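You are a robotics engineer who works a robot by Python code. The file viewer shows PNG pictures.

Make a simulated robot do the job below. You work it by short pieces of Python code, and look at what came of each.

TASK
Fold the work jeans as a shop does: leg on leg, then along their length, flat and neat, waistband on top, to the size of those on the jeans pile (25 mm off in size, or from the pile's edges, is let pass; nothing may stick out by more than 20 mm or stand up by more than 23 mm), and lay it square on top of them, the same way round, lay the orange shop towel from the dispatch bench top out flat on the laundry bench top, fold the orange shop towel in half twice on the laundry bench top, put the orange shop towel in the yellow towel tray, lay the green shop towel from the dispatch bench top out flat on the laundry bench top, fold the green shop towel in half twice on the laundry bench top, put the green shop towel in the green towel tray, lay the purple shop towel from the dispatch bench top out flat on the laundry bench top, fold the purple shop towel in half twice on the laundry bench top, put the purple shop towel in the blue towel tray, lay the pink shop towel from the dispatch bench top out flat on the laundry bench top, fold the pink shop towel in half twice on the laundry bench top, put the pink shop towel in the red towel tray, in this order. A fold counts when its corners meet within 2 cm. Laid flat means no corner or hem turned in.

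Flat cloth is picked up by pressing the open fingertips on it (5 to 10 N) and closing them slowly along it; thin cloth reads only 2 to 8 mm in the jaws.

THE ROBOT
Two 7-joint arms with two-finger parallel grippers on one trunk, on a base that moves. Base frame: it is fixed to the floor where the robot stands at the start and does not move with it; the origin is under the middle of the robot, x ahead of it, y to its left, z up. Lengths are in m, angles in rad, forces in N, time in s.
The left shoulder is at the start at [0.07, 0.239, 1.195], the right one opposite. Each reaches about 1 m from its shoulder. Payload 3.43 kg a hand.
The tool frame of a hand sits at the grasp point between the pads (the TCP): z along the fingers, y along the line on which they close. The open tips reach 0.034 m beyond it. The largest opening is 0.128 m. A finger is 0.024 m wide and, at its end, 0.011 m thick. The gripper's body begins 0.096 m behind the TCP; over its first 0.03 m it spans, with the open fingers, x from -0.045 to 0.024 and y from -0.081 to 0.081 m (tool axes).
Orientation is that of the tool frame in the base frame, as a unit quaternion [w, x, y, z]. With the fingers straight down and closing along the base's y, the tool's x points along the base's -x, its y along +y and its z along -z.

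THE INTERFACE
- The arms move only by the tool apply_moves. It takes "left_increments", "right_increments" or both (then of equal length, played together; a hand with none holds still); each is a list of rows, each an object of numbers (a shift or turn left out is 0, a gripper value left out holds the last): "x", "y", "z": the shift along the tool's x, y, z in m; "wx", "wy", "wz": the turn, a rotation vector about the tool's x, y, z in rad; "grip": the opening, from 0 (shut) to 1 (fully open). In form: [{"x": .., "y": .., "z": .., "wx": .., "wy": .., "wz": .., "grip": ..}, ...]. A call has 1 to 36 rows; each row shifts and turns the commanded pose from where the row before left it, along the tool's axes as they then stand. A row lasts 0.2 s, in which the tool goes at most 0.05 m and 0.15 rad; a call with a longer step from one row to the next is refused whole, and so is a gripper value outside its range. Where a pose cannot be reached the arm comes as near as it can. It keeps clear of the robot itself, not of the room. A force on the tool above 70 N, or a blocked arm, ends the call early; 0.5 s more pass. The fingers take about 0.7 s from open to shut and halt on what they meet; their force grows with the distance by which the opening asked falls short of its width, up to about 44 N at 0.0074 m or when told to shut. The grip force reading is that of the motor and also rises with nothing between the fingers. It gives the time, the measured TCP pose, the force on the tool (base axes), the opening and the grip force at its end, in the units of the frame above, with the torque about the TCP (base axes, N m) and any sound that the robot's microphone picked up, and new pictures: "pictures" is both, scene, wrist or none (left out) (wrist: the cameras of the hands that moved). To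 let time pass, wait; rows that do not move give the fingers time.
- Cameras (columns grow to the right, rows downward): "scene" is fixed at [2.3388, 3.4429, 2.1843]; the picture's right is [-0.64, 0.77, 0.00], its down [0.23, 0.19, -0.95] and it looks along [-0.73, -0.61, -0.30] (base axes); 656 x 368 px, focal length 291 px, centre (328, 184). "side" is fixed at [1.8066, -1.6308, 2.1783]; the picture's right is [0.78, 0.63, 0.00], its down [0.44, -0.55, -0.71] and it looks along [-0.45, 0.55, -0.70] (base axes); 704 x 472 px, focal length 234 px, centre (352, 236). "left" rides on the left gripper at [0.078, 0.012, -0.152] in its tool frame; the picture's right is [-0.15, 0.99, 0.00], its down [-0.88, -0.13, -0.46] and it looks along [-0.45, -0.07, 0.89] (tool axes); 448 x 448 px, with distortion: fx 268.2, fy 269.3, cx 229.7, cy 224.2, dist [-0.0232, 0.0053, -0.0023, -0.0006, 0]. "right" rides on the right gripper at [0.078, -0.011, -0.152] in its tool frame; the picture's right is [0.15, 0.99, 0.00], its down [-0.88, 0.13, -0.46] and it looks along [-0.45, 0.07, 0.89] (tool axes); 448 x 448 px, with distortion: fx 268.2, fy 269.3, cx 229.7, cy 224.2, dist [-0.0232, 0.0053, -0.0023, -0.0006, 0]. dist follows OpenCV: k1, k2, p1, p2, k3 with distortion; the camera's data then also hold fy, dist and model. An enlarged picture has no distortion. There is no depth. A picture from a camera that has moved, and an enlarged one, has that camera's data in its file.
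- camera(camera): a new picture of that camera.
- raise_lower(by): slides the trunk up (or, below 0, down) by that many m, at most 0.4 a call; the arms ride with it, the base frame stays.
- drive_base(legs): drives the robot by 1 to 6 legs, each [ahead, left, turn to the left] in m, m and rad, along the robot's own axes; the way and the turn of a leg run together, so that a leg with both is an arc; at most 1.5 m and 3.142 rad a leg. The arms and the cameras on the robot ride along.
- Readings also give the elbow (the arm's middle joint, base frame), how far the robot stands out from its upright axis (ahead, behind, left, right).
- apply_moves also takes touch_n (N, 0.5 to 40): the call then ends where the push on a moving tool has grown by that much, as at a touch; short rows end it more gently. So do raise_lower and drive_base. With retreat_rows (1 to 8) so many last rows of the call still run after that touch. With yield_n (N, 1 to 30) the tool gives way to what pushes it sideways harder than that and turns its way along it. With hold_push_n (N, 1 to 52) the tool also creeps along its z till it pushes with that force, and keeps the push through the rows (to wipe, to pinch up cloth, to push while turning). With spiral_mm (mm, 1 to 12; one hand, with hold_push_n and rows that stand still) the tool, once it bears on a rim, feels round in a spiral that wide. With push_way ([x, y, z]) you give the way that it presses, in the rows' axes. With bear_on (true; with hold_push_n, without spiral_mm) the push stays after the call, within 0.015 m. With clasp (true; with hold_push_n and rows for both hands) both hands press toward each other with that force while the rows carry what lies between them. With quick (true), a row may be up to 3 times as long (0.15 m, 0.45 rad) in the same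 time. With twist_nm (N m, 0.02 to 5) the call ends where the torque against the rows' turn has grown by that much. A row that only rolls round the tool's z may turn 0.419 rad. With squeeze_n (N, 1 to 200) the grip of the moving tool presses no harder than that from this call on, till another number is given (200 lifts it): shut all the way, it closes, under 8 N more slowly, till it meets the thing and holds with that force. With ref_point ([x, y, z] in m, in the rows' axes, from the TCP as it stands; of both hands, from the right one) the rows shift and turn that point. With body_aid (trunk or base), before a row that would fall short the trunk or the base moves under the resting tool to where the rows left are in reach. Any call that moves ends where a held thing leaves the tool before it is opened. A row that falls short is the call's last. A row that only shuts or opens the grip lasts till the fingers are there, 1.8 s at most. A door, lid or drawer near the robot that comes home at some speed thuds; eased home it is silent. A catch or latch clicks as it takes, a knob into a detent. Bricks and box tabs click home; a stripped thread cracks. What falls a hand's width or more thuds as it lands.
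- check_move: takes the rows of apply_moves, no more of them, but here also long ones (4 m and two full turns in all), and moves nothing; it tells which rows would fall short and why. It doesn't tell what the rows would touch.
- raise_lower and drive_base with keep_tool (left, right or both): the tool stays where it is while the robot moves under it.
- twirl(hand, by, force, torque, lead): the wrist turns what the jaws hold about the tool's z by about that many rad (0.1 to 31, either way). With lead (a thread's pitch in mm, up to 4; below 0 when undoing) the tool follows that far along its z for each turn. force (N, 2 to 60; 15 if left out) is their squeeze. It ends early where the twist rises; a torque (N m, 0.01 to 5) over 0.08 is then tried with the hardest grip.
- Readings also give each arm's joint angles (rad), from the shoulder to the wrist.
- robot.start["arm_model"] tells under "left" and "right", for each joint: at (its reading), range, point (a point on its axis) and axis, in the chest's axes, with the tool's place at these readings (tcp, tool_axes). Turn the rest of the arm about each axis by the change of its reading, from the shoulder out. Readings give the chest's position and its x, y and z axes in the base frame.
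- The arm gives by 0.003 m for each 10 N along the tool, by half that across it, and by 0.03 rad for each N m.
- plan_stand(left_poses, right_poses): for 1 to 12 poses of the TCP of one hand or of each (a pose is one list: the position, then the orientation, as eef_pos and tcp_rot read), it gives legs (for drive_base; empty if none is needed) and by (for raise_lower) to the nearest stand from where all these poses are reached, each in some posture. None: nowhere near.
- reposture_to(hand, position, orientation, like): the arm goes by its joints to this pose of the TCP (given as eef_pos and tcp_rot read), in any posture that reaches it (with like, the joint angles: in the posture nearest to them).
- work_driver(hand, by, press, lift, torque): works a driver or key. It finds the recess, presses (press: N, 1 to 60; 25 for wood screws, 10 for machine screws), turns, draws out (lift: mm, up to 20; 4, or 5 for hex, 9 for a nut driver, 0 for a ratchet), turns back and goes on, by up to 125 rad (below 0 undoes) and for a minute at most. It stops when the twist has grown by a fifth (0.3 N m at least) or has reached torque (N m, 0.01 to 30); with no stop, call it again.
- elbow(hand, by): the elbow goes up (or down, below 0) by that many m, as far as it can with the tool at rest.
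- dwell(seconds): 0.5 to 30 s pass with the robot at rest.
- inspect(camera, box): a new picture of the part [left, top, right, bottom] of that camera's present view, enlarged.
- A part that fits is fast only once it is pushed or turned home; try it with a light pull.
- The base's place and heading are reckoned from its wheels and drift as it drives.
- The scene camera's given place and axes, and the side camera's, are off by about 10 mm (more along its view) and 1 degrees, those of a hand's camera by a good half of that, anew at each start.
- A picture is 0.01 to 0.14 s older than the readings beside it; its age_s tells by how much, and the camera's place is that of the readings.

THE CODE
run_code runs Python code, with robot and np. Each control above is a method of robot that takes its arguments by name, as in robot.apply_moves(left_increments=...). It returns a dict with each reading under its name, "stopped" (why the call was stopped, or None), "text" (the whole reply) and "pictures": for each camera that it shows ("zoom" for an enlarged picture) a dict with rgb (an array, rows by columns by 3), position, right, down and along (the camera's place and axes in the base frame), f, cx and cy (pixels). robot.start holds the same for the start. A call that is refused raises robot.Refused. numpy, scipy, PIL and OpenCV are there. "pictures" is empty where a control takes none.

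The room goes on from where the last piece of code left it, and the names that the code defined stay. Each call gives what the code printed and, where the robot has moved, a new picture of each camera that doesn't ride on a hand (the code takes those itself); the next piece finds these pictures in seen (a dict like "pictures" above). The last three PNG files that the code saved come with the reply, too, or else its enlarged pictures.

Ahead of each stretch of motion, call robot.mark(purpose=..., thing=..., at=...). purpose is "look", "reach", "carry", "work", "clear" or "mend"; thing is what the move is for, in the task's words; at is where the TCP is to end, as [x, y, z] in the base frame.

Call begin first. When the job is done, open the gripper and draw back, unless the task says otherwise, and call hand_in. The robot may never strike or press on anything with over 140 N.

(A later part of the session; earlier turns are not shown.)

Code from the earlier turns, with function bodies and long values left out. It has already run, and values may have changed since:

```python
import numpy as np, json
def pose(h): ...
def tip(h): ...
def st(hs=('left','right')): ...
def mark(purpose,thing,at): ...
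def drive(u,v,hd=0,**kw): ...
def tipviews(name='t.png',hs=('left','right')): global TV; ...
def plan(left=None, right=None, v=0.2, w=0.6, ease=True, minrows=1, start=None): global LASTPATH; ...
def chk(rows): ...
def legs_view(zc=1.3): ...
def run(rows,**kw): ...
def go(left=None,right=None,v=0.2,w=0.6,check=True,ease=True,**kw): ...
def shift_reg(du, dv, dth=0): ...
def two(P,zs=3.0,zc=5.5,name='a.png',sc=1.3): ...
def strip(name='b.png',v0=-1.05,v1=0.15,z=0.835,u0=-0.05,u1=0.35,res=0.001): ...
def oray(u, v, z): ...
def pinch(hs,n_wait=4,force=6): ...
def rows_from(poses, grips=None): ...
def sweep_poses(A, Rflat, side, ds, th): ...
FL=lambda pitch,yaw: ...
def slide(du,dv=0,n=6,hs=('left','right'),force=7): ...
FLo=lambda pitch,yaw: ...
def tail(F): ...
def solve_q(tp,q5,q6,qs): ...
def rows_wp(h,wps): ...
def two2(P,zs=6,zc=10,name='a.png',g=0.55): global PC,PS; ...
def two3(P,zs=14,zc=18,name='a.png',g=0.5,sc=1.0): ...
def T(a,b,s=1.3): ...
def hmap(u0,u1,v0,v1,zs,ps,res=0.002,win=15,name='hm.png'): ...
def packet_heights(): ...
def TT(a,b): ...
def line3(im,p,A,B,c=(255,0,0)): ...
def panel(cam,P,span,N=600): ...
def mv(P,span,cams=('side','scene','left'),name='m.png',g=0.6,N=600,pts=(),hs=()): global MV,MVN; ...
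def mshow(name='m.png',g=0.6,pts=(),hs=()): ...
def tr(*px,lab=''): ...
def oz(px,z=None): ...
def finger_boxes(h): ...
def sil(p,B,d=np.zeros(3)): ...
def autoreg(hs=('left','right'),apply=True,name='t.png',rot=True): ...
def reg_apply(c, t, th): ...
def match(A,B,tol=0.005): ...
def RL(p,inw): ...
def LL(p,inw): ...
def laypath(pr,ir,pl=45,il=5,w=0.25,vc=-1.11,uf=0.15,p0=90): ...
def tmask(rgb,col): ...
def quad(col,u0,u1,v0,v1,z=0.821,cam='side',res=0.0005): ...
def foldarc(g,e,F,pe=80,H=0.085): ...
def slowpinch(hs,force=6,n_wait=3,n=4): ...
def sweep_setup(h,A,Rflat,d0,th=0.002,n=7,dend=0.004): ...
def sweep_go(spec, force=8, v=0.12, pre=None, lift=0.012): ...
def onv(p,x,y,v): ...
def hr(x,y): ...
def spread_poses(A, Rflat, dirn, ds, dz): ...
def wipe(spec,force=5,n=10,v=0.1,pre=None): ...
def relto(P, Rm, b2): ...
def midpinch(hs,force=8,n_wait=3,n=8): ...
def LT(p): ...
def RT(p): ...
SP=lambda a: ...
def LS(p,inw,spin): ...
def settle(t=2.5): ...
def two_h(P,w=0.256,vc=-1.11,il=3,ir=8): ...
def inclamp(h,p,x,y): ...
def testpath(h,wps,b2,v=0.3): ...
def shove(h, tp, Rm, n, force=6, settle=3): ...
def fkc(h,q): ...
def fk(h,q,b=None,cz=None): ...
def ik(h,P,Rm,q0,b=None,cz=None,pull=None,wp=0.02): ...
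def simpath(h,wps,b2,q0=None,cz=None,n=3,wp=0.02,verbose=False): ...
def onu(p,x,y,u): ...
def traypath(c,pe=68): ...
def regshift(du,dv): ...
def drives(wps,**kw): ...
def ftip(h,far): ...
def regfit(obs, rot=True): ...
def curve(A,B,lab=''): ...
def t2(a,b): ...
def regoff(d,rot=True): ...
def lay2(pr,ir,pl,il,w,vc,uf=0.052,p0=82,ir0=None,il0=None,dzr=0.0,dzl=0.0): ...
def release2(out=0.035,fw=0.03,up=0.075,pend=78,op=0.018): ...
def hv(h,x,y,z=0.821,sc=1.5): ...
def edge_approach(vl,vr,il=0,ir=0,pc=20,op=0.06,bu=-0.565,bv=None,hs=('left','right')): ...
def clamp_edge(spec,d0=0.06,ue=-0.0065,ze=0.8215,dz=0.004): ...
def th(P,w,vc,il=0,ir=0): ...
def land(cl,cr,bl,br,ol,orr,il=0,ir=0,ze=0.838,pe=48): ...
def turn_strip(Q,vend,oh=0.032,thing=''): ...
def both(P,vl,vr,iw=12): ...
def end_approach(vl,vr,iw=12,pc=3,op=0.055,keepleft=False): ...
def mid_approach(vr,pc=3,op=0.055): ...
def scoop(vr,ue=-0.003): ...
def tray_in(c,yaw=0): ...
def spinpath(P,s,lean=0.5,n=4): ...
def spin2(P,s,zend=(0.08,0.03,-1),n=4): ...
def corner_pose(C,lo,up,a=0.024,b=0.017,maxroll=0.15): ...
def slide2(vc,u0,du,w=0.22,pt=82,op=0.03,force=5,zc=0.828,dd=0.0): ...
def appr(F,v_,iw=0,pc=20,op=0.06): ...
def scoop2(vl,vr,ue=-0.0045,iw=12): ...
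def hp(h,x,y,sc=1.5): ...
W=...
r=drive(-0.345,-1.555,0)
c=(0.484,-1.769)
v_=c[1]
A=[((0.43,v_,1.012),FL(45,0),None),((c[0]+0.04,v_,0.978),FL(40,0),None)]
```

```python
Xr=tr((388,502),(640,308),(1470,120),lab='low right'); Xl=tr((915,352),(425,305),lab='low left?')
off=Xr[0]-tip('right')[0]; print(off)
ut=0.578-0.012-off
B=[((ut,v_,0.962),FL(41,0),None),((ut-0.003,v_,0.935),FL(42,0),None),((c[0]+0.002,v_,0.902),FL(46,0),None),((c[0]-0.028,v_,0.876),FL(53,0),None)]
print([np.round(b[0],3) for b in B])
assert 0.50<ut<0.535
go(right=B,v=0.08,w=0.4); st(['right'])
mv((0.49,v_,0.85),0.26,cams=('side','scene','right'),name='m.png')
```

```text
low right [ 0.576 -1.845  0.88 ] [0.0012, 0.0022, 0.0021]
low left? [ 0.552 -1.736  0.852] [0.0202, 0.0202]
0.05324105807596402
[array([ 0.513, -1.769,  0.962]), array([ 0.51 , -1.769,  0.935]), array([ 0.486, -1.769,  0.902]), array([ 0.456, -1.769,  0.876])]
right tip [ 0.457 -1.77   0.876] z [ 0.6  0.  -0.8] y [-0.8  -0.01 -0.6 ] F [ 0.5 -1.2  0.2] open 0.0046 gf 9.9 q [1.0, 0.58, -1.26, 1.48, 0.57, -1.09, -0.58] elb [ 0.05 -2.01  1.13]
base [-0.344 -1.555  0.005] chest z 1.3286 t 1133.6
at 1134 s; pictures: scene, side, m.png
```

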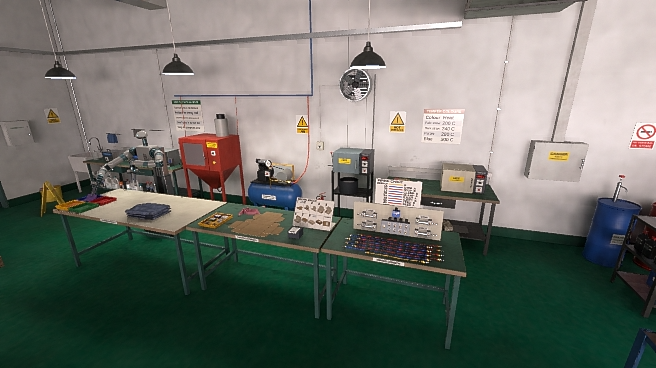

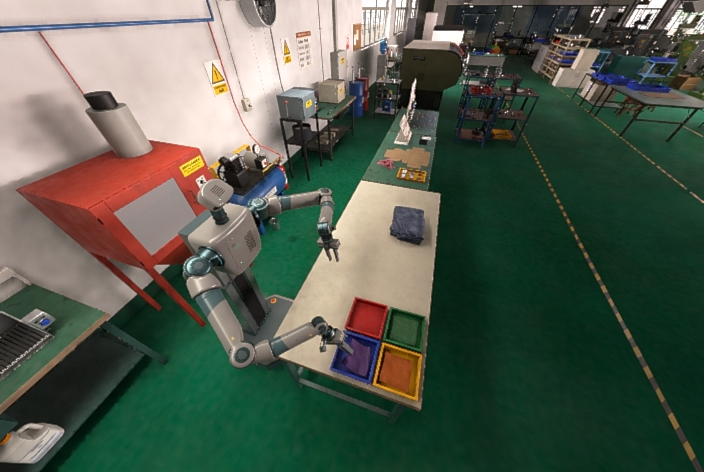

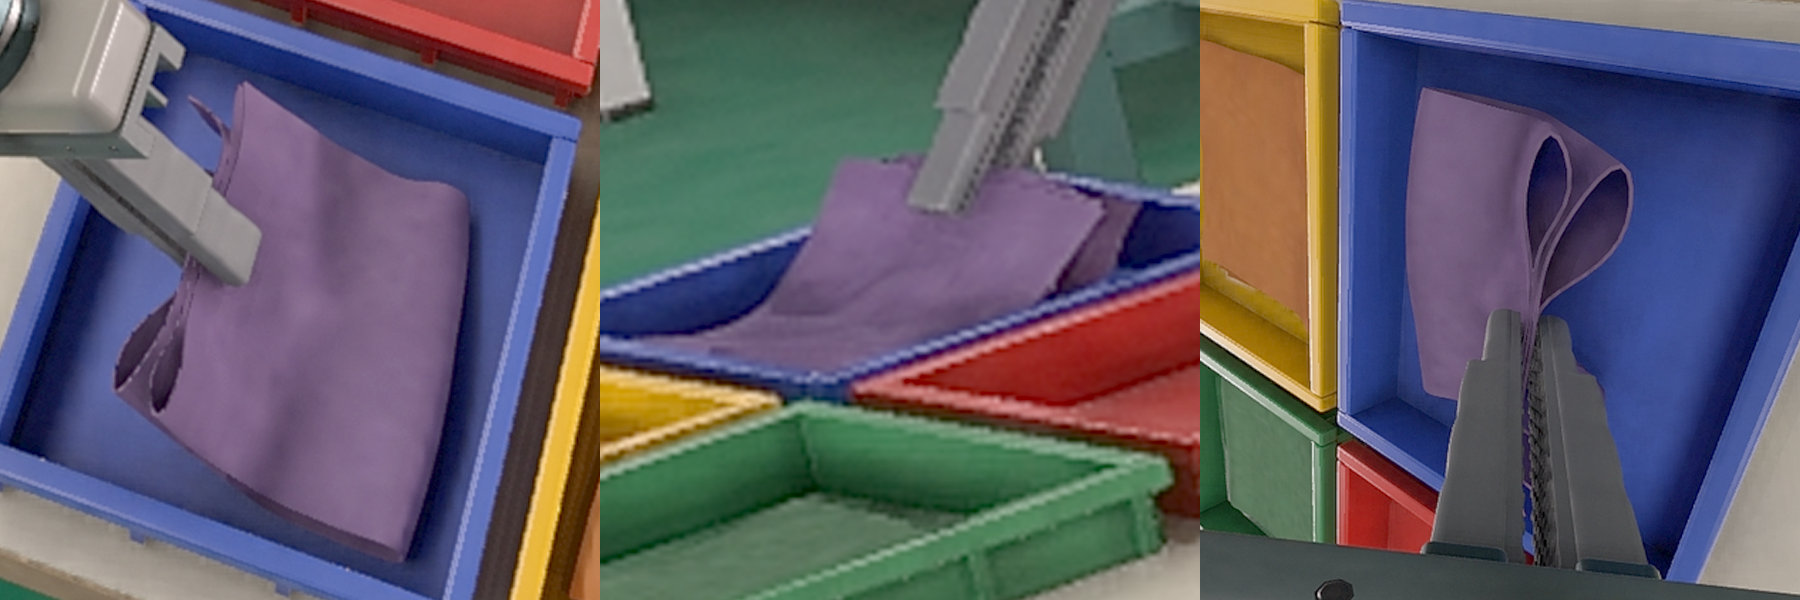

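```python
print(np.round(oz((1423,90),0.83),3),np.round(oz((1425,390),0.83),3))
def tray_down(u,v_):
    go(right=[((u,v_,0.855),FL(58,0),None),((u+0.001,v_,0.841),FL(61,0),None)],v=0.06,w=0.4)
def tray_out(u,v_):
    B=[((u+0.001,v_,0.843),FL(61,0),0.016),((u-0.006,v_,0.85),FL(61,0),0.016),((u-0.019,v_,0.868),FL(61,0),0.016),((u-0.032,v_,0.90),FL(63,0),0.016),((u-0.06,v_+0.03,0.955),FL(68,0),0.03),((u-0.085,v_+0.10,0.975),FL(72,0),0.035)]
    go(right=B,v=[0.07,0.07,0.07,0.08,0.12,0.14],w=0.4)
tray_down(0.44,v_)
mv((0.48,v_,0.84),0.24,cams=('side','right'),name='m0.png',N=500)
mark('clear','purple shop towel',(0.345,v_+0.10,1.005))
tray_out(0.44,v_); st(['right'])
mv((0.48,v_,0.83),0.24,cams=('side','scene','right'),name='m.png')
```

```text
[ 0.566 -1.844  0.83 ] [ 0.547 -1.691  0.83 ]
right tip [ 0.358 -1.667  0.977] z [ 0.31 -0.   -0.95] y [-0.95  0.   -0.31] F [ 0.5  0.7 -0.5] open 0.035 gf 0.0 q [1.18, 0.46, -1.24, 1.67, 0.94, -1.61, -0.47] elb [ 0.1  -1.96  1.18]
base [-0.344 -1.555  0.005] chest z 1.3276 t 1139.4
at 1139 s; pictures: scene, side, m0.png, m.png
```

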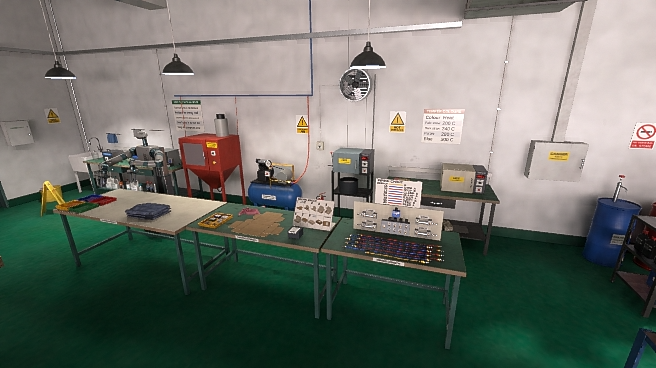

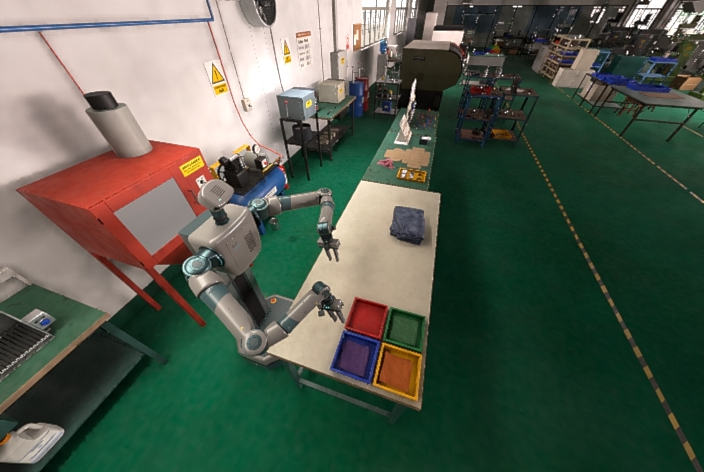

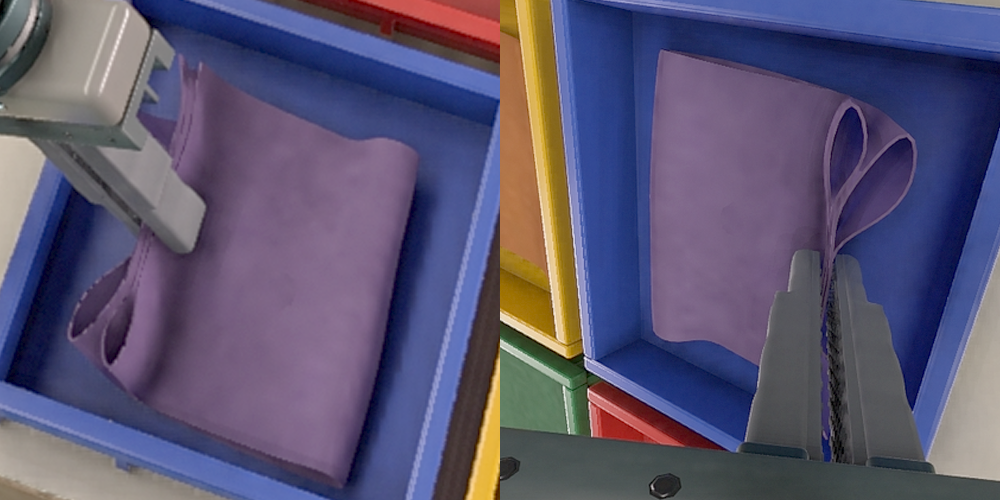

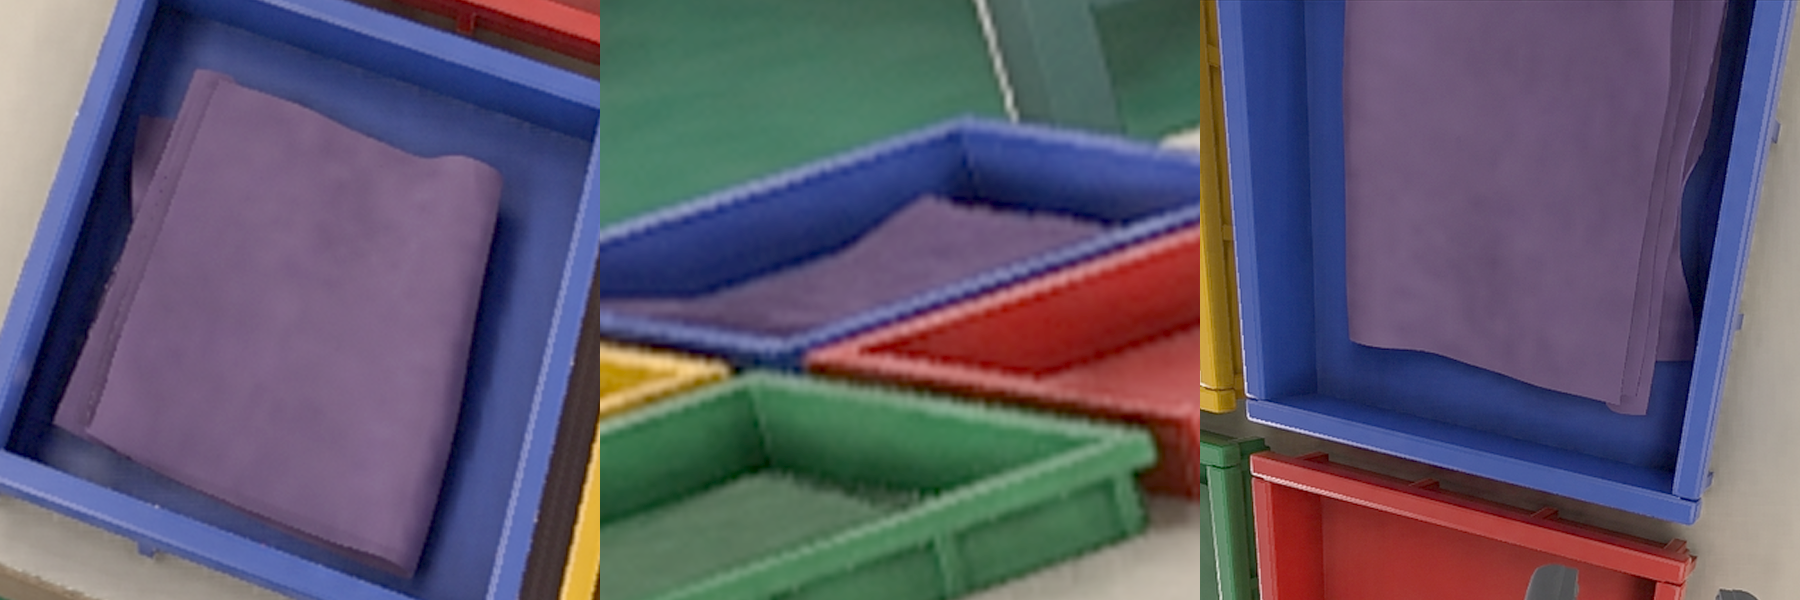

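```python
mv((0.415,-1.72,0.828),0.11,cams=('side','right'),name='m.png',N=800,g=0.55)
```

```text
at 1139 s; pictures: m.png
```

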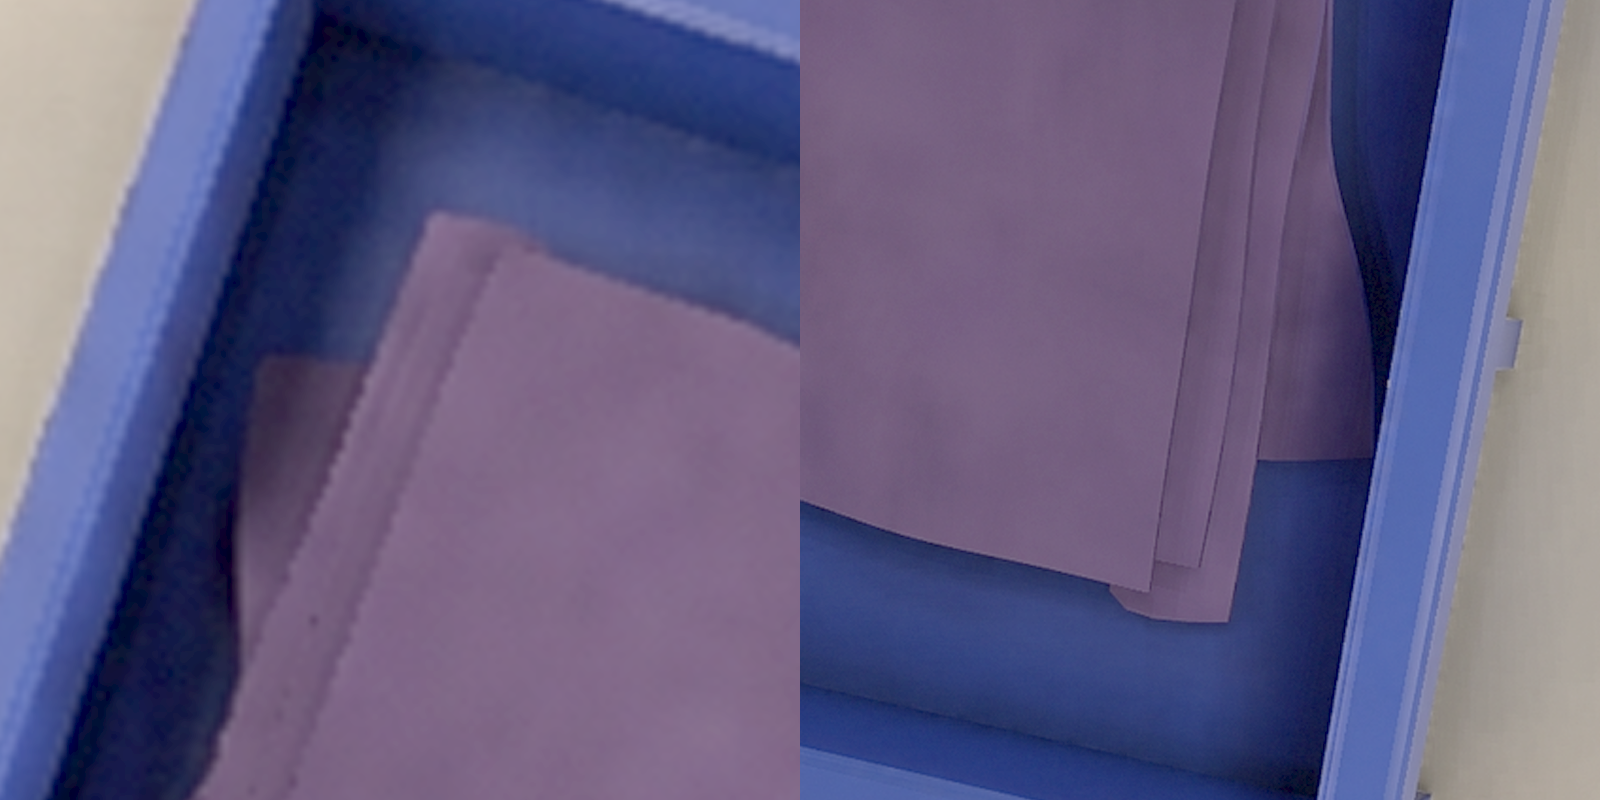

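```python
K1=tr((262,356),(1373,458),lab='layer1'); K2=tr((432,212),(1229,621),lab='layer2'); K4=tr((500,250),(1149,591),lab='layer4')
print('K3',np.round(oz((1200,567),K2[2]),3))
print('hem1',[np.round(oz(p,0.8245),3) for p in [(1373,458),(1368,330),(1345,220),(1332,130),(1333,0)]])
print('side hem1',[np.round(oz(p,0.8245),3) for p in [(1258,461)]],np.round(oz((360,363),0.8245),3))
print('edge2',[np.round(oz(p,0.832),3) for p in [(1258,461),(1285,200),(1320,0)]])
print('wall rim inner',np.round(oz((1320,790),0.858),3),np.round(oz((1450,5),0.858),3),'outer',np.round(oz((1425,790),0.858),3),np.round(oz((1560,5),0.858),3), 'rib',np.round(oz((1520,345),0.84),3))
print('side wall floor',np.round(oz((325,30),0.823),3),np.round(oz((790,160),0.823),3))
mv((0.47,-1.765,0.828),0.22,cams=('side','scene'),name='m.png',N=900,g=0.55)
```

```text
layer1 [ 0.393 -1.715  0.814] [0.0002, 0.0002]
layer2 [ 0.409 -1.69   0.817] [0.0, 0.0]
layer4 [ 0.421 -1.693  0.82 ] [0.0005, 0.0005]
K3 [ 0.415 -1.697  0.817]
hem1 [array([ 0.39 , -1.717,  0.824]), array([ 0.394, -1.732,  0.824]), array([ 0.4  , -1.745,  0.824]), array([ 0.403, -1.755,  0.824]), array([ 0.406, -1.77 ,  0.824])]
side hem1 [array([ 0.406, -1.713,  0.824])] [ 0.408 -1.716  0.824]
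edge2 [array([ 0.404, -1.714,  0.832]), array([ 0.406, -1.746,  0.832]), array([ 0.405, -1.769,  0.832])]
wall rim inner [ 0.382 -1.678  0.858] [ 0.382 -1.769  0.858] outer [ 0.368 -1.681  0.858] [ 0.37  -1.77   0.858] rib [ 0.37  -1.734  0.84 ]
side wall floor [ 0.388 -1.673  0.823] [ 0.456 -1.67   0.823]
at 1139 s; pictures: m.png
```

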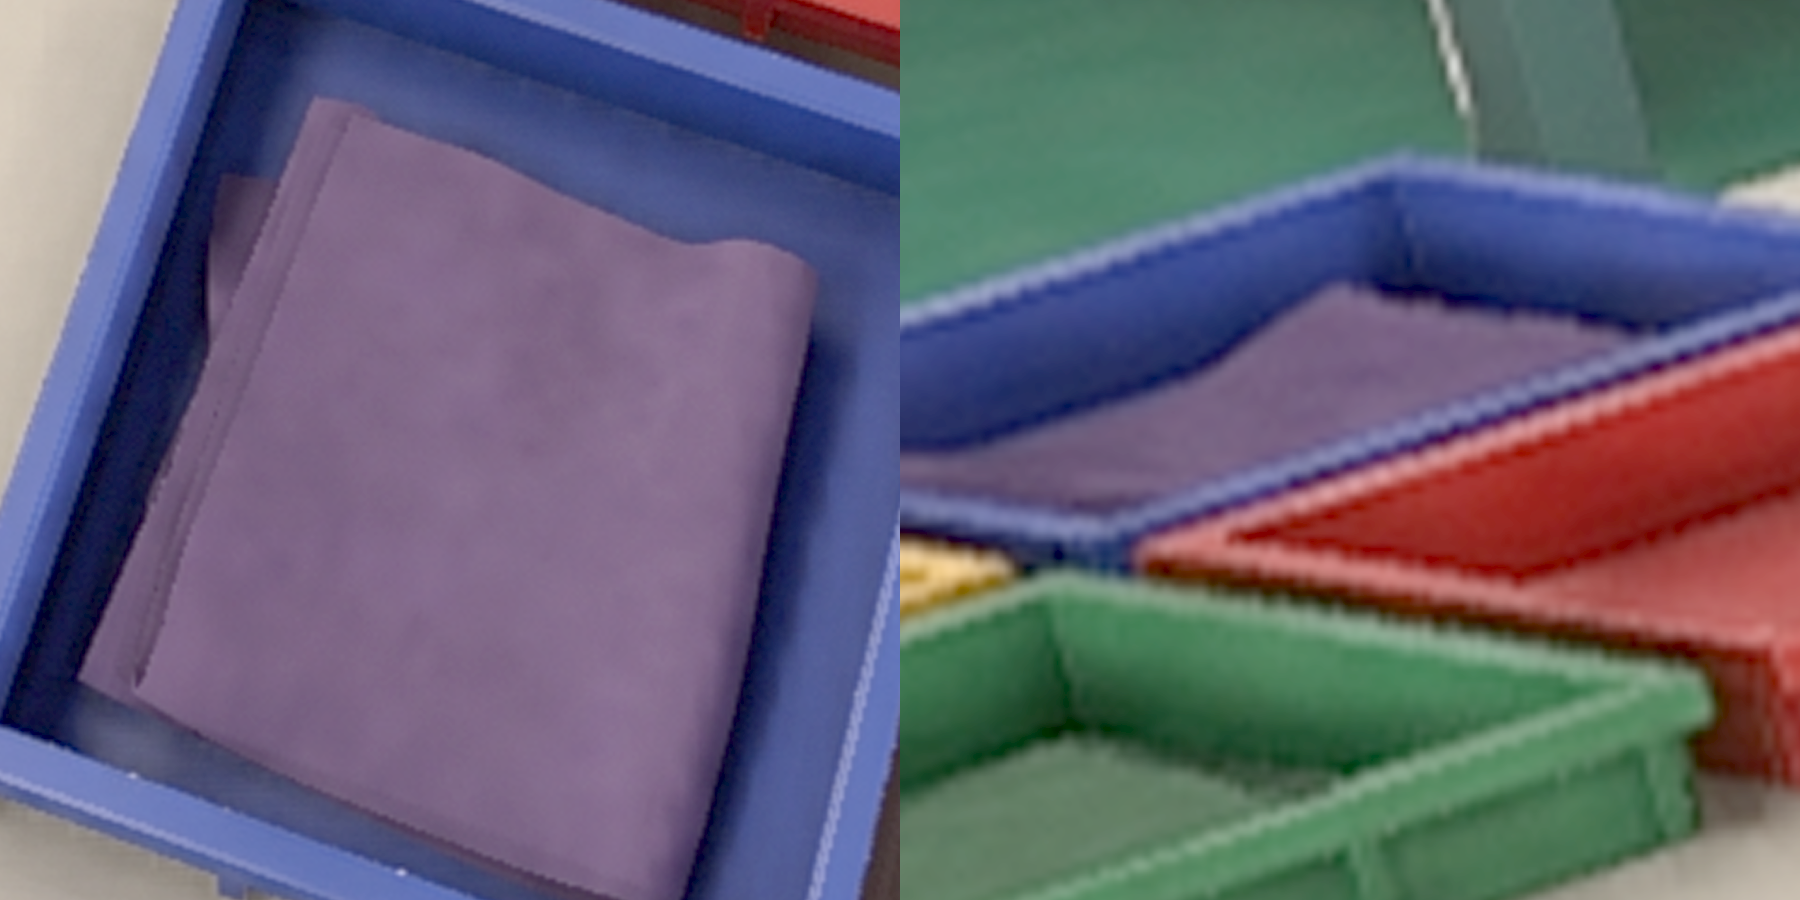

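```python
def fpose(P,R_,op=0.06):
    # tip-centre for the far finger's end to be at P (right hand: tool y points toward the robot)
    return np.array(P)+R_[:,1]*(op/2+0.0055)
R1=FL(92,8)
mark('mend','purple shop towel',(0.382,-1.70,0.858))
W=[((0.36,-1.715,0.92),FL(86,5),0.06),(fpose((0.4005,-1.729,0.868),R1),R1,0.06)]
print(chk(plan(right=W+[(fpose((0.4005,-1.729,0.824),R1),R1,0.06),(fpose((0.417,-1.707,0.824),FL(92,-4)),FL(92,-4),0.06)]))['text'])
go(right=W,v=0.1,w=0.5); st(['right'])
mv((0.40,-1.725,0.84),0.10,cams=('side','right'),name='m.png',N=800,g=0.55,pts=[(0.4005,-1.729,0.868),(0.4005,-1.729,0.824),(0.395,-1.717,0.824),(0.406,-1.717,0.824),(0.395,-1.741,0.824),(0.406,-1.741,0.824)])
```

```text
every row is in reach
right tip [ 0.364 -1.737  0.872] z [-0.04 -0.   -1.  ] y [-0.99 -0.15  0.04] F [-0.5  0.2  0. ] open 0.0599 gf 0.1 q [1.14, 0.4, -1.25, 1.18, 1.18, -1.57, -1.0] elb [ 0.1  -1.94  1.16]
base [-0.344 -1.555  0.005] chest z 1.3276 t 1141.5
at 1141 s; pictures: scene, side, m.png
```

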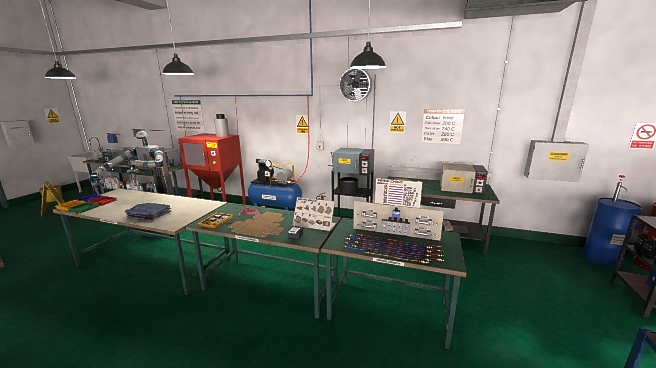

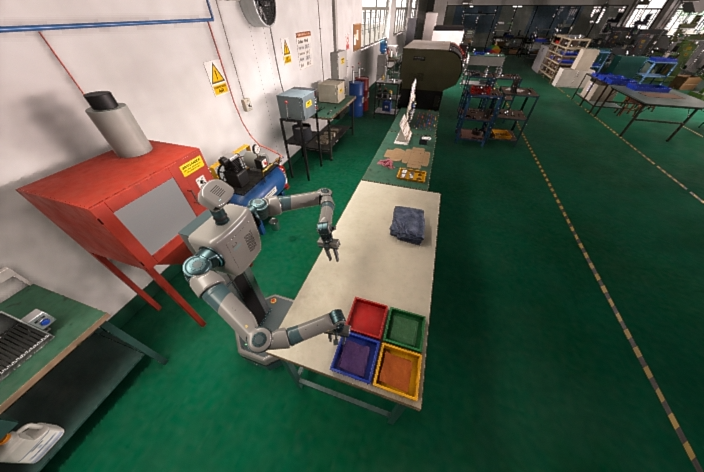

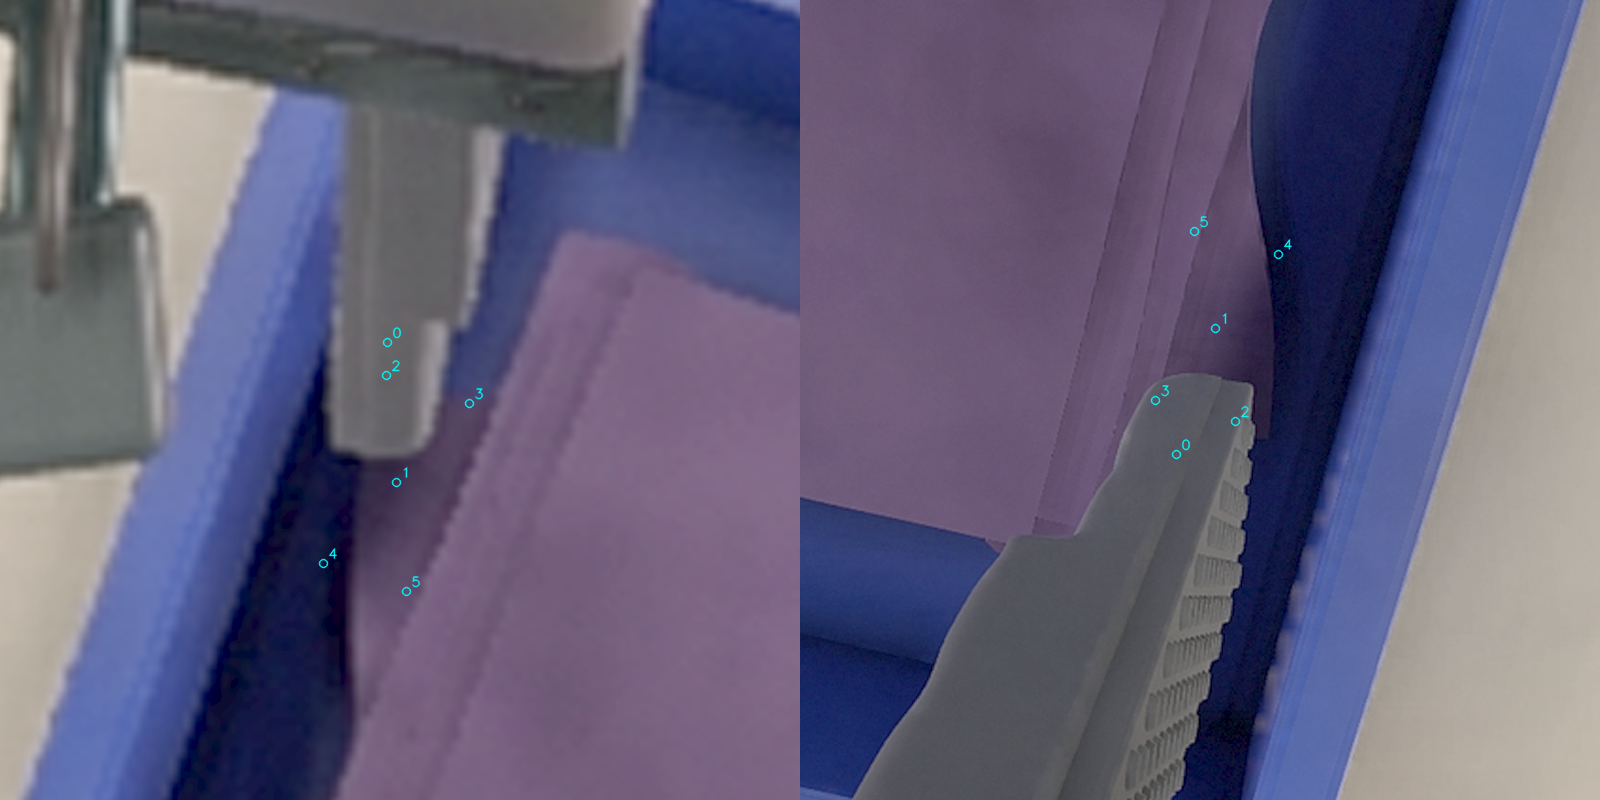

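```python
Pf=np.array([0.398,-1.728,0.829])
go(right=[(fpose(Pf+[0,0,0.015],R1),R1,None),(fpose(Pf,R1),R1,None)],v=0.06); st(['right'])
mv((0.40,-1.725,0.83),0.10,cams=('side','right'),name='m.png',N=800,g=0.55)
```

```text
right tip [ 0.363 -1.732  0.829] z [-0.04 -0.   -1.  ] y [-0.99 -0.14  0.04] F [ 0.1 -0.7 -0.4] open 0.0599 gf 0.0 q [1.1, 0.38, -1.29, 1.11, 1.16, -1.5, -1.01] elb [ 0.09 -1.92  1.15]
base [-0.344 -1.555  0.005] chest z 1.3281 t 1142.8
at 1143 s; pictures: scene, side, m.png
```

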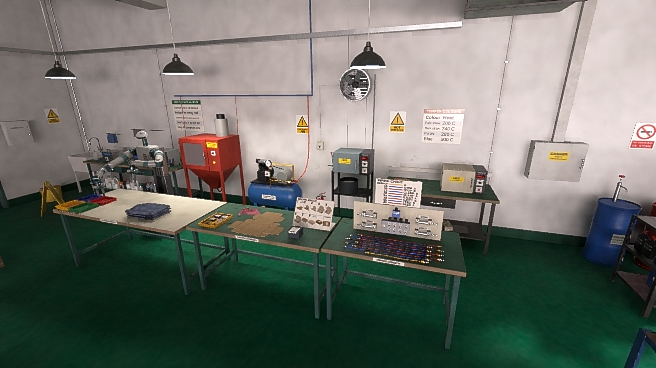

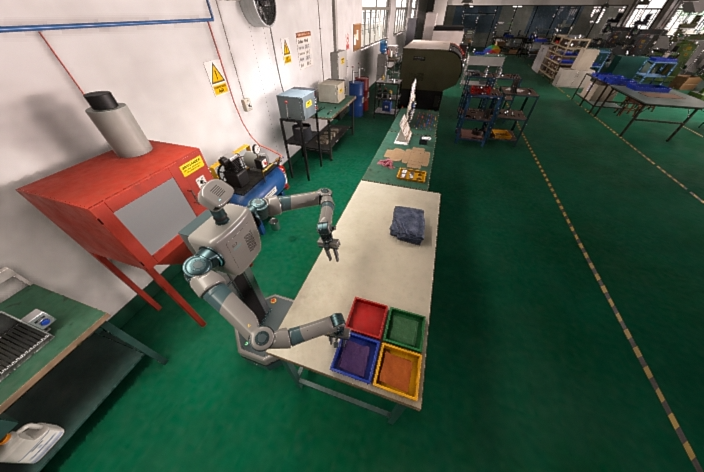

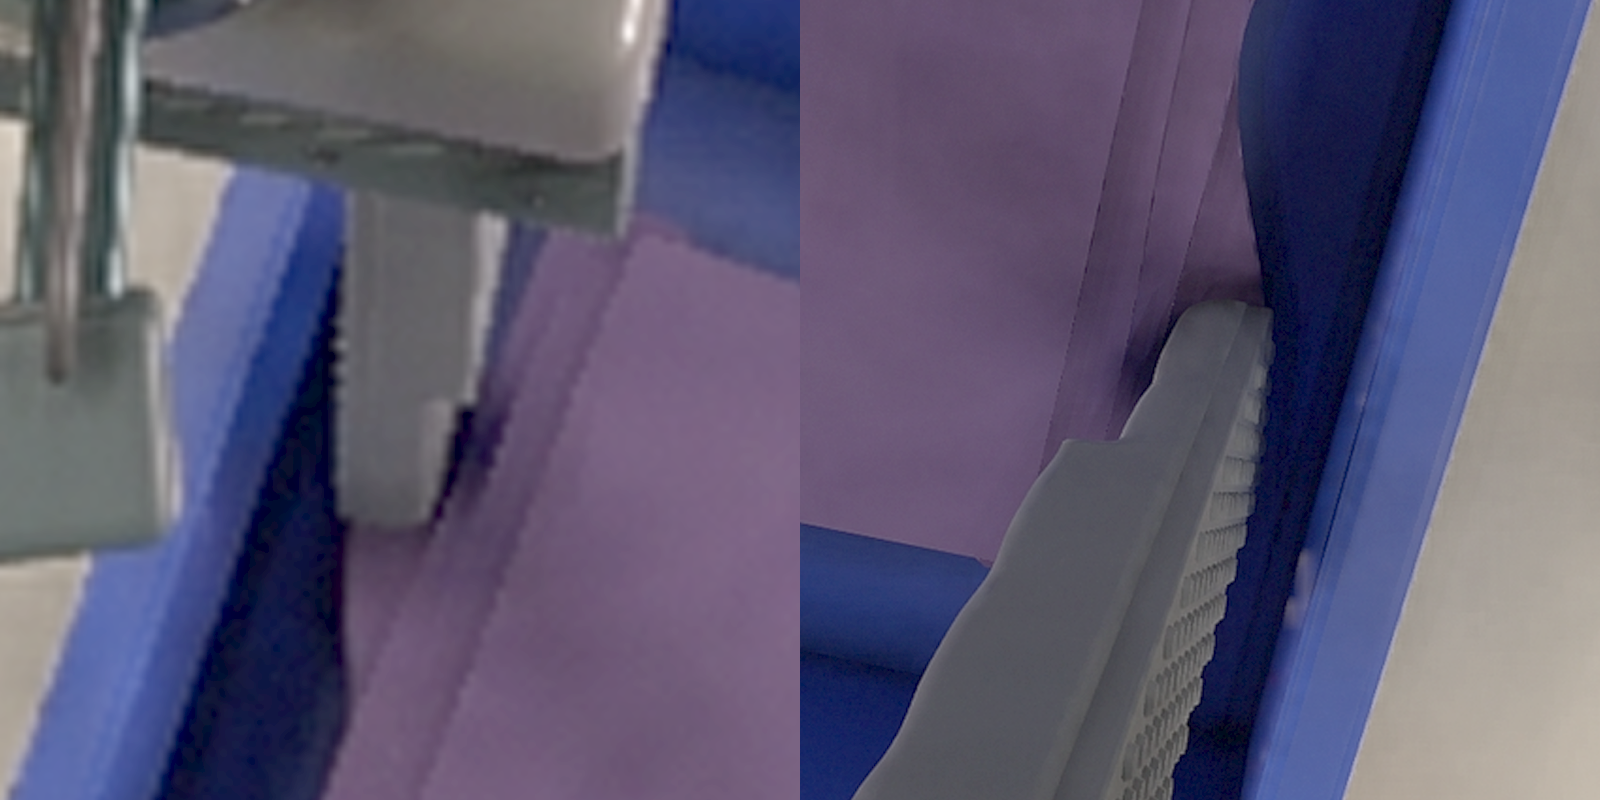

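```python
a=tip('right'); Ra=pose('right')[1]; F0=a-Ra[:,1]*0.0355
ps=[(a,Ra)]+[(a,Ra)]*3
for du,dv,yw in ((0.001,0.005,6),(0.003,0.010,4),(0.005,0.015,2),(0.008,0.019,0),(0.011,0.021,-1)):
    R_=FL(92,yw); ps.append((fpose(F0+[du,dv,0],R_),R_))
run({'right':rows_from(ps)+[dict()]},hold_push_n=4); st(['right'])
mv((0.41,-1.715,0.83),0.11,cams=('side','right'),name='m.png',N=800,g=0.55)
```

```text
right tip [ 0.374 -1.706  0.826] z [-0.03 -0.01 -1.  ] y [-1.    0.02  0.03] F [-0.3 -0.6  3.7] open 0.06 gf 0.1 q [1.1, 0.31, -1.27, 1.04, 1.13, -1.49, -0.86] elb [ 0.1  -1.9   1.15]
base [-0.344 -1.555  0.005] chest z 1.3276 t 1145.0
at 1145 s; pictures: scene, side, m.png
```

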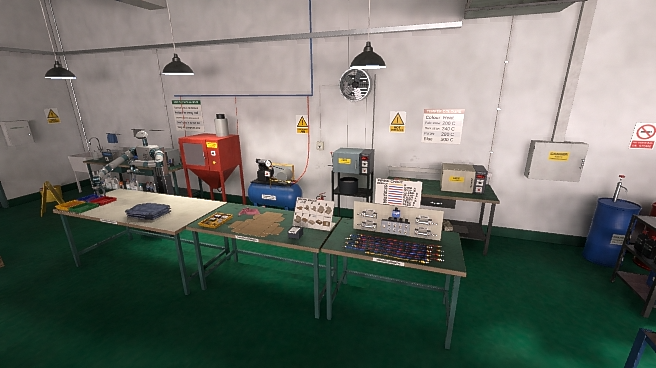

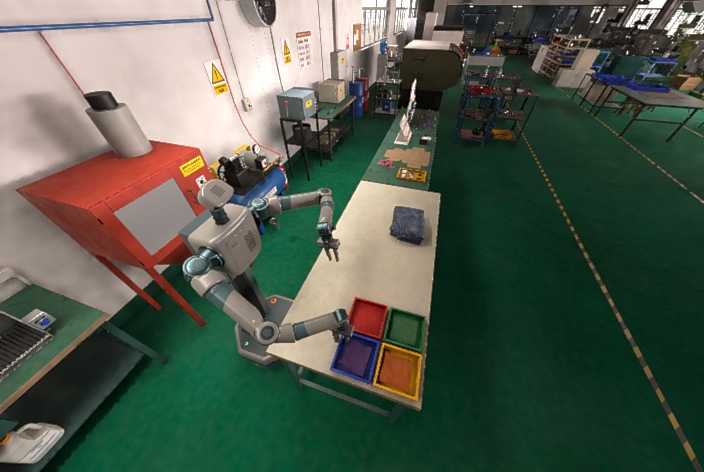

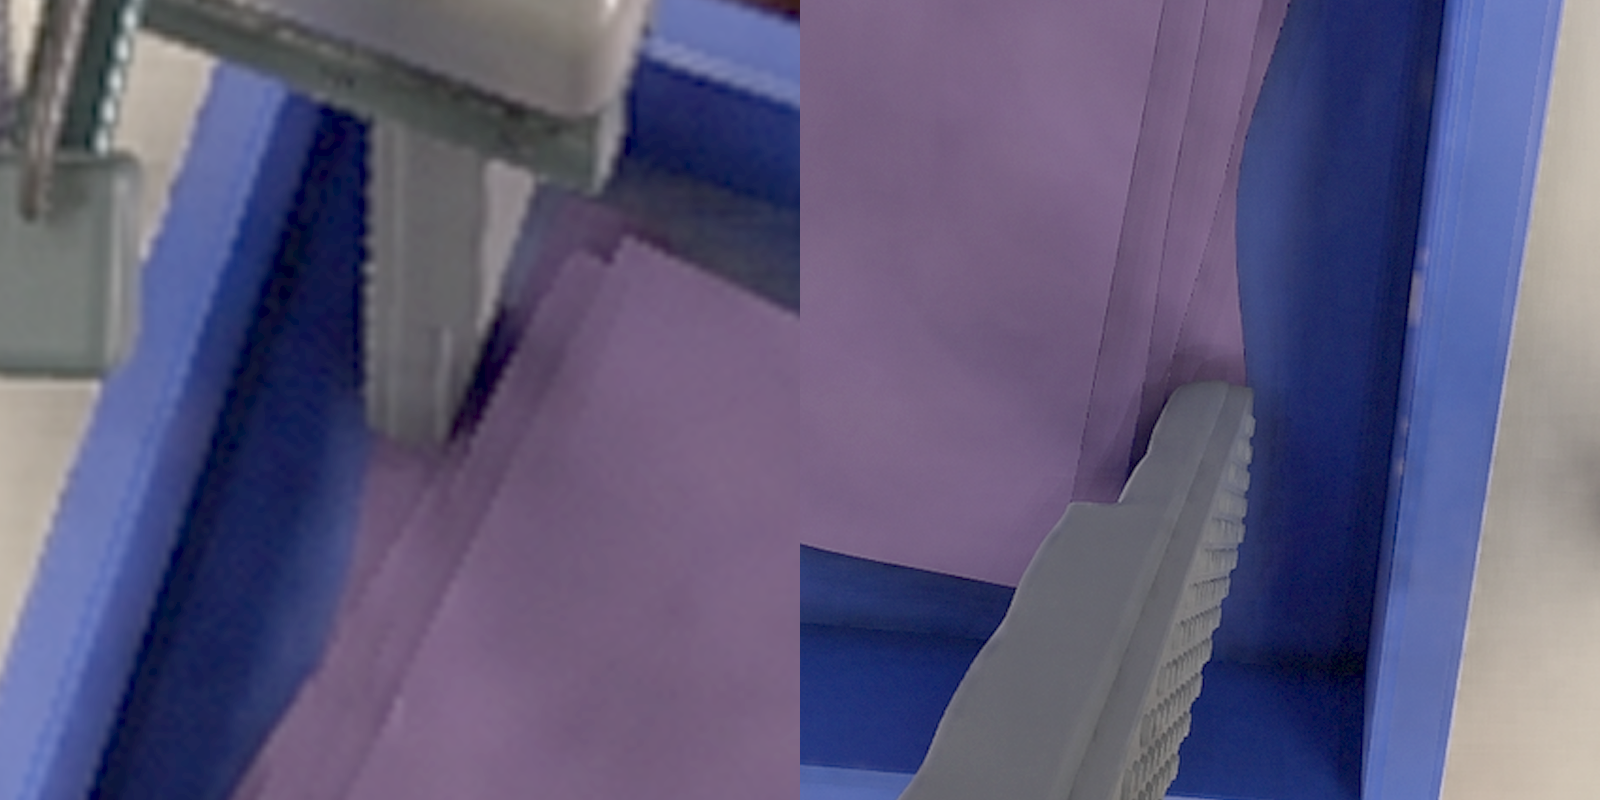

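```python
for nm,px,z in (('K4',(625,236),0.83),('K3',(578,252),0.829),('K2',(562,195),0.827),('finger pad edge',(368,432),0.825),('finger back',(447,443),0.825),('hem',(352,560),0.825),('hem',(310,685),0.826)): print(nm,np.round(oz(px,z),4))
mv((0.47,-1.76,0.828),0.24,cams=('side','right','scene'),name='m.png',N=600,g=0.55)
```

```text
K4 [ 0.4326 -1.6843  0.83  ]
K3 [ 0.427 -1.688  0.829]
K2 [ 0.4221 -1.6805  0.827 ]
finger pad edge [ 0.4065 -1.7186  0.825 ]
finger back [ 0.4173 -1.7166  0.825 ]
hem [ 0.41   -1.7353  0.825 ]
hem [ 0.41   -1.7528  0.826 ]
at 1145 s; pictures: m.png
```

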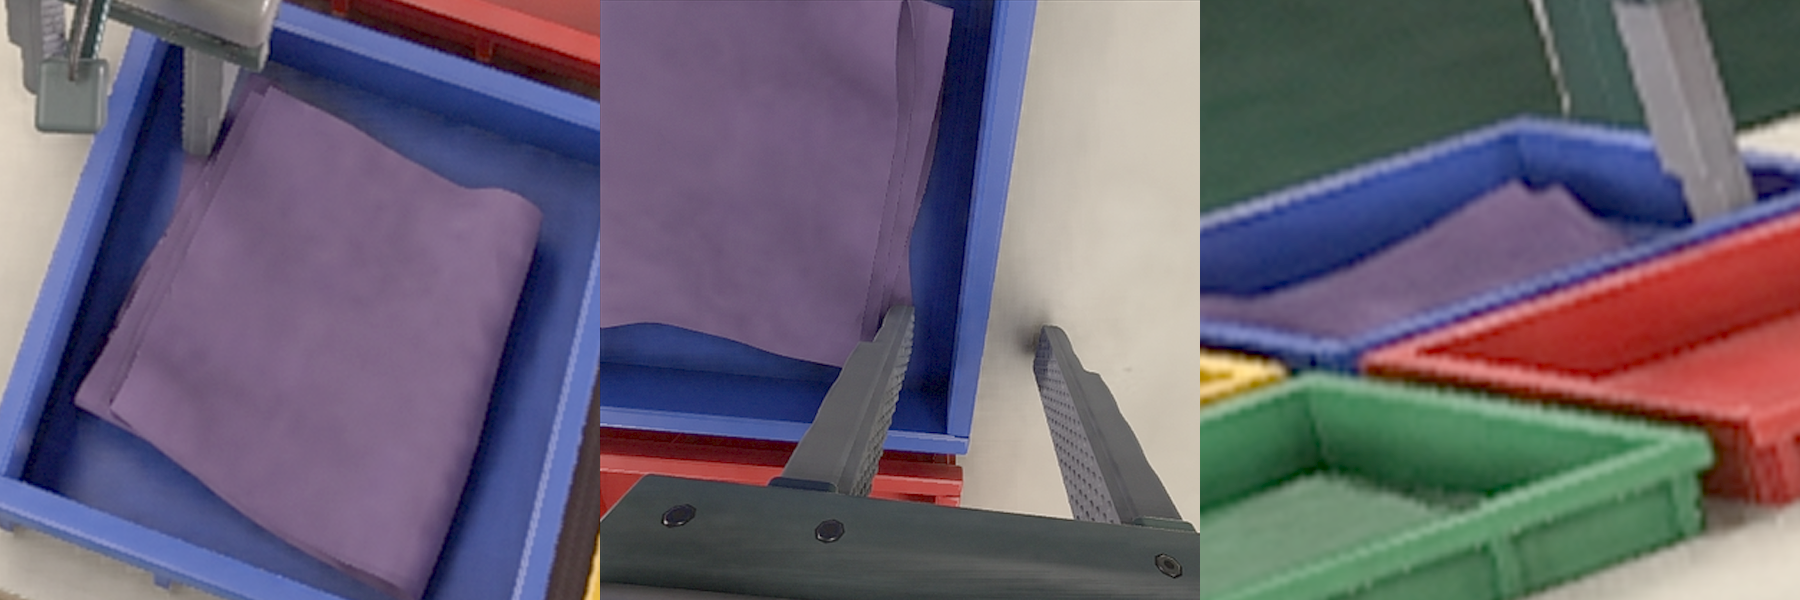

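```python
def fposeL(P,R_,op=0.06): return np.array(P)-R_[:,1]*(op/2+0.0055)
RLp=RL(90,14); RL1=LL(92,8)
t=tip('right')
WR=[(t+[-0.003,0,0.02],pose('right')[1],None),(t+[0,-0.005,0.05],pose('right')[1],None),((0.465,-1.79,0.875),RLp,0.06),((0.47,-1.797,0.84),RLp,0.06)]
WL=[(None,None,None),((0.25,-1.40,0.99),LL(83,2),0.05),((0.35,-1.60,0.93),LL(89,6),0.06),(fposeL((0.41,-1.70,0.875),RL1),RL1,0.06)]
print(chk(plan(left=WL+[(fposeL((0.409,-1.708,0.826),RL1),RL1,None),(fposeL((0.422,-1.69,0.826),RL1),RL1,None)],right=WR,v=0.2))['text'])
```

```text
left hand would fall short: row 13, 14 (row 13: joint 2 at its end (1 is at the shoulder); short by 0.007 m and 0.0 rad; the last pose is in reach with the trunk moved by -0.35 m; with body_aid the robot looks for a place from which the rows are in reach)
right hand would fall short: row 11, 12 (row 11: the arm is stretched; short by 0.014 m and 0.0 rad; the last pose is in reach with the trunk moved by -0.05 m; with body_aid the robot looks for a place from which the rows are in reach)
at 1145 s; pictures: scene, side
```

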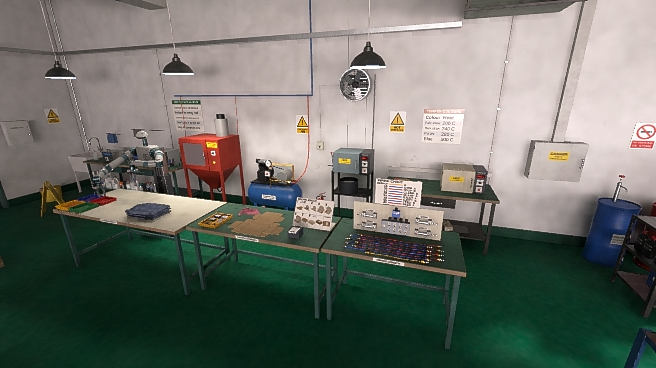

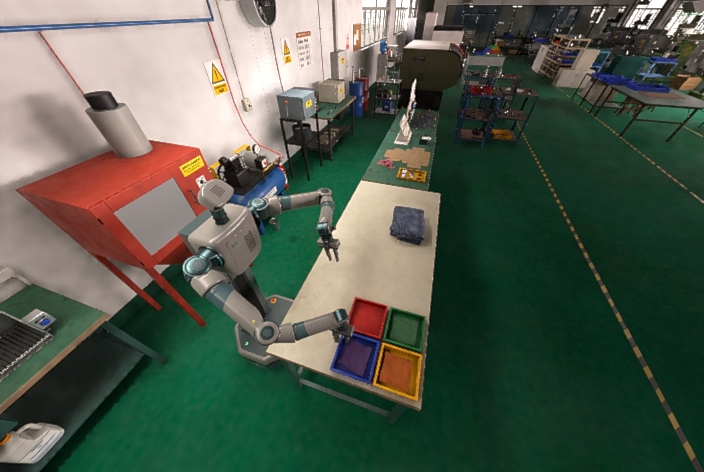

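```python
for b2 in ((-0.32,-1.66,0),(-0.315,-1.68,0)):
  for cz in (1.328,1.27):
    ql,e,err,mg=ik('left',fposeL((0.422,-1.69,0.826),RL1),RL1,np.array([1.2,0.0,-1.5,0.9,1.3,-1.4,-0.6]),b2,cz,wp=0.005)
    qr,e2,err2,mg2=ik('right',np.array((0.46,-1.797,0.828)),RLp,np.array([1.1,0.4,-1.3,0.9,1.2,-1.4,-1.0]),b2,cz,wp=0.005)
    print(b2,cz,np.round(ql,2),round(err,4),round(mg,2),'|',np.round(qr,2),round(err2,4),round(mg2,2))
```

```text
(-0.32, -1.66, 0) 1.328 [ 1.18  0.04 -1.47  0.85  1.35 -1.3  -0.77] 0.0 0.44 | [ 1.16  0.22 -1.27  0.62  1.41 -1.28 -1.25] 0.0 0.58
(-0.32, -1.66, 0) 1.27 [ 1.28  0.08 -1.52  0.97  1.44 -1.34 -0.69] 0.0 0.49 | [ 1.25  0.29 -1.36  0.79  1.49 -1.33 -1.13] 0.0 0.68
(-0.315, -1.68, 0) 1.328 [ 1.18  0.1  -1.48  0.93  1.35 -1.3  -0.75] 0.0 0.5 | [ 1.16  0.21 -1.29  0.66  1.41 -1.27 -1.19] 0.0 0.61
(-0.315, -1.68, 0) 1.27 [ 1.28  0.14 -1.53  1.04  1.44 -1.34 -0.68] 0.0 0.54 | [ 1.24  0.28 -1.37  0.82  1.49 -1.32 -1.09] 0.0 0.68
at 1145 s; pictures: none, as the robot has not moved
```

```python
mark('mend','purple shop towel',(0.46,-1.805,0.862))
t=tip('right')
go(right=[(t+[-0.002,0,0.02],pose('right')[1],None),(t+[0.0,0.02,0.07],FL(90,0),None)],v=0.09)
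mv((0.415,-1.70,0.828),0.09,cams=('side','right'),name='m0.png',N=700,g=0.55)
r=drive(-0.322,-1.665,0); print(r['stopped']); st()
tipviews('t.png')
mv((0.47,-1.76,0.828),0.24,cams=('side','right'),name='m.png',N=800,g=0.55)
```

```text
None
left tip [ 0.218 -1.425  1.02 ] z [ 0.18 -0.   -0.98] y [ 0.98 -0.01  0.18] F [ 0.3 -0.9 -0.4] open 0.0397 gf 0.1 q [1.35, 0.89, -1.41, 2.18, 1.28, -1.59, -0.31] elb [ 0.03 -1.11  1.27]
right tip [ 0.394 -1.795  0.896] z [-0. -0. -1.] y [-1. -0.  0.] F [0.3 0.4 0.4] open 0.0601 gf 0.0 q [1.16, 0.33, -1.24, 1.19, 1.14, -1.6, -0.78] elb [ 0.13 -2.02  1.17]
base [-0.325 -1.665 -0.   ] chest z 1.3272 t 1148.6
at 1149 s; pictures: scene, side, m0.png, t.png, m.png
```

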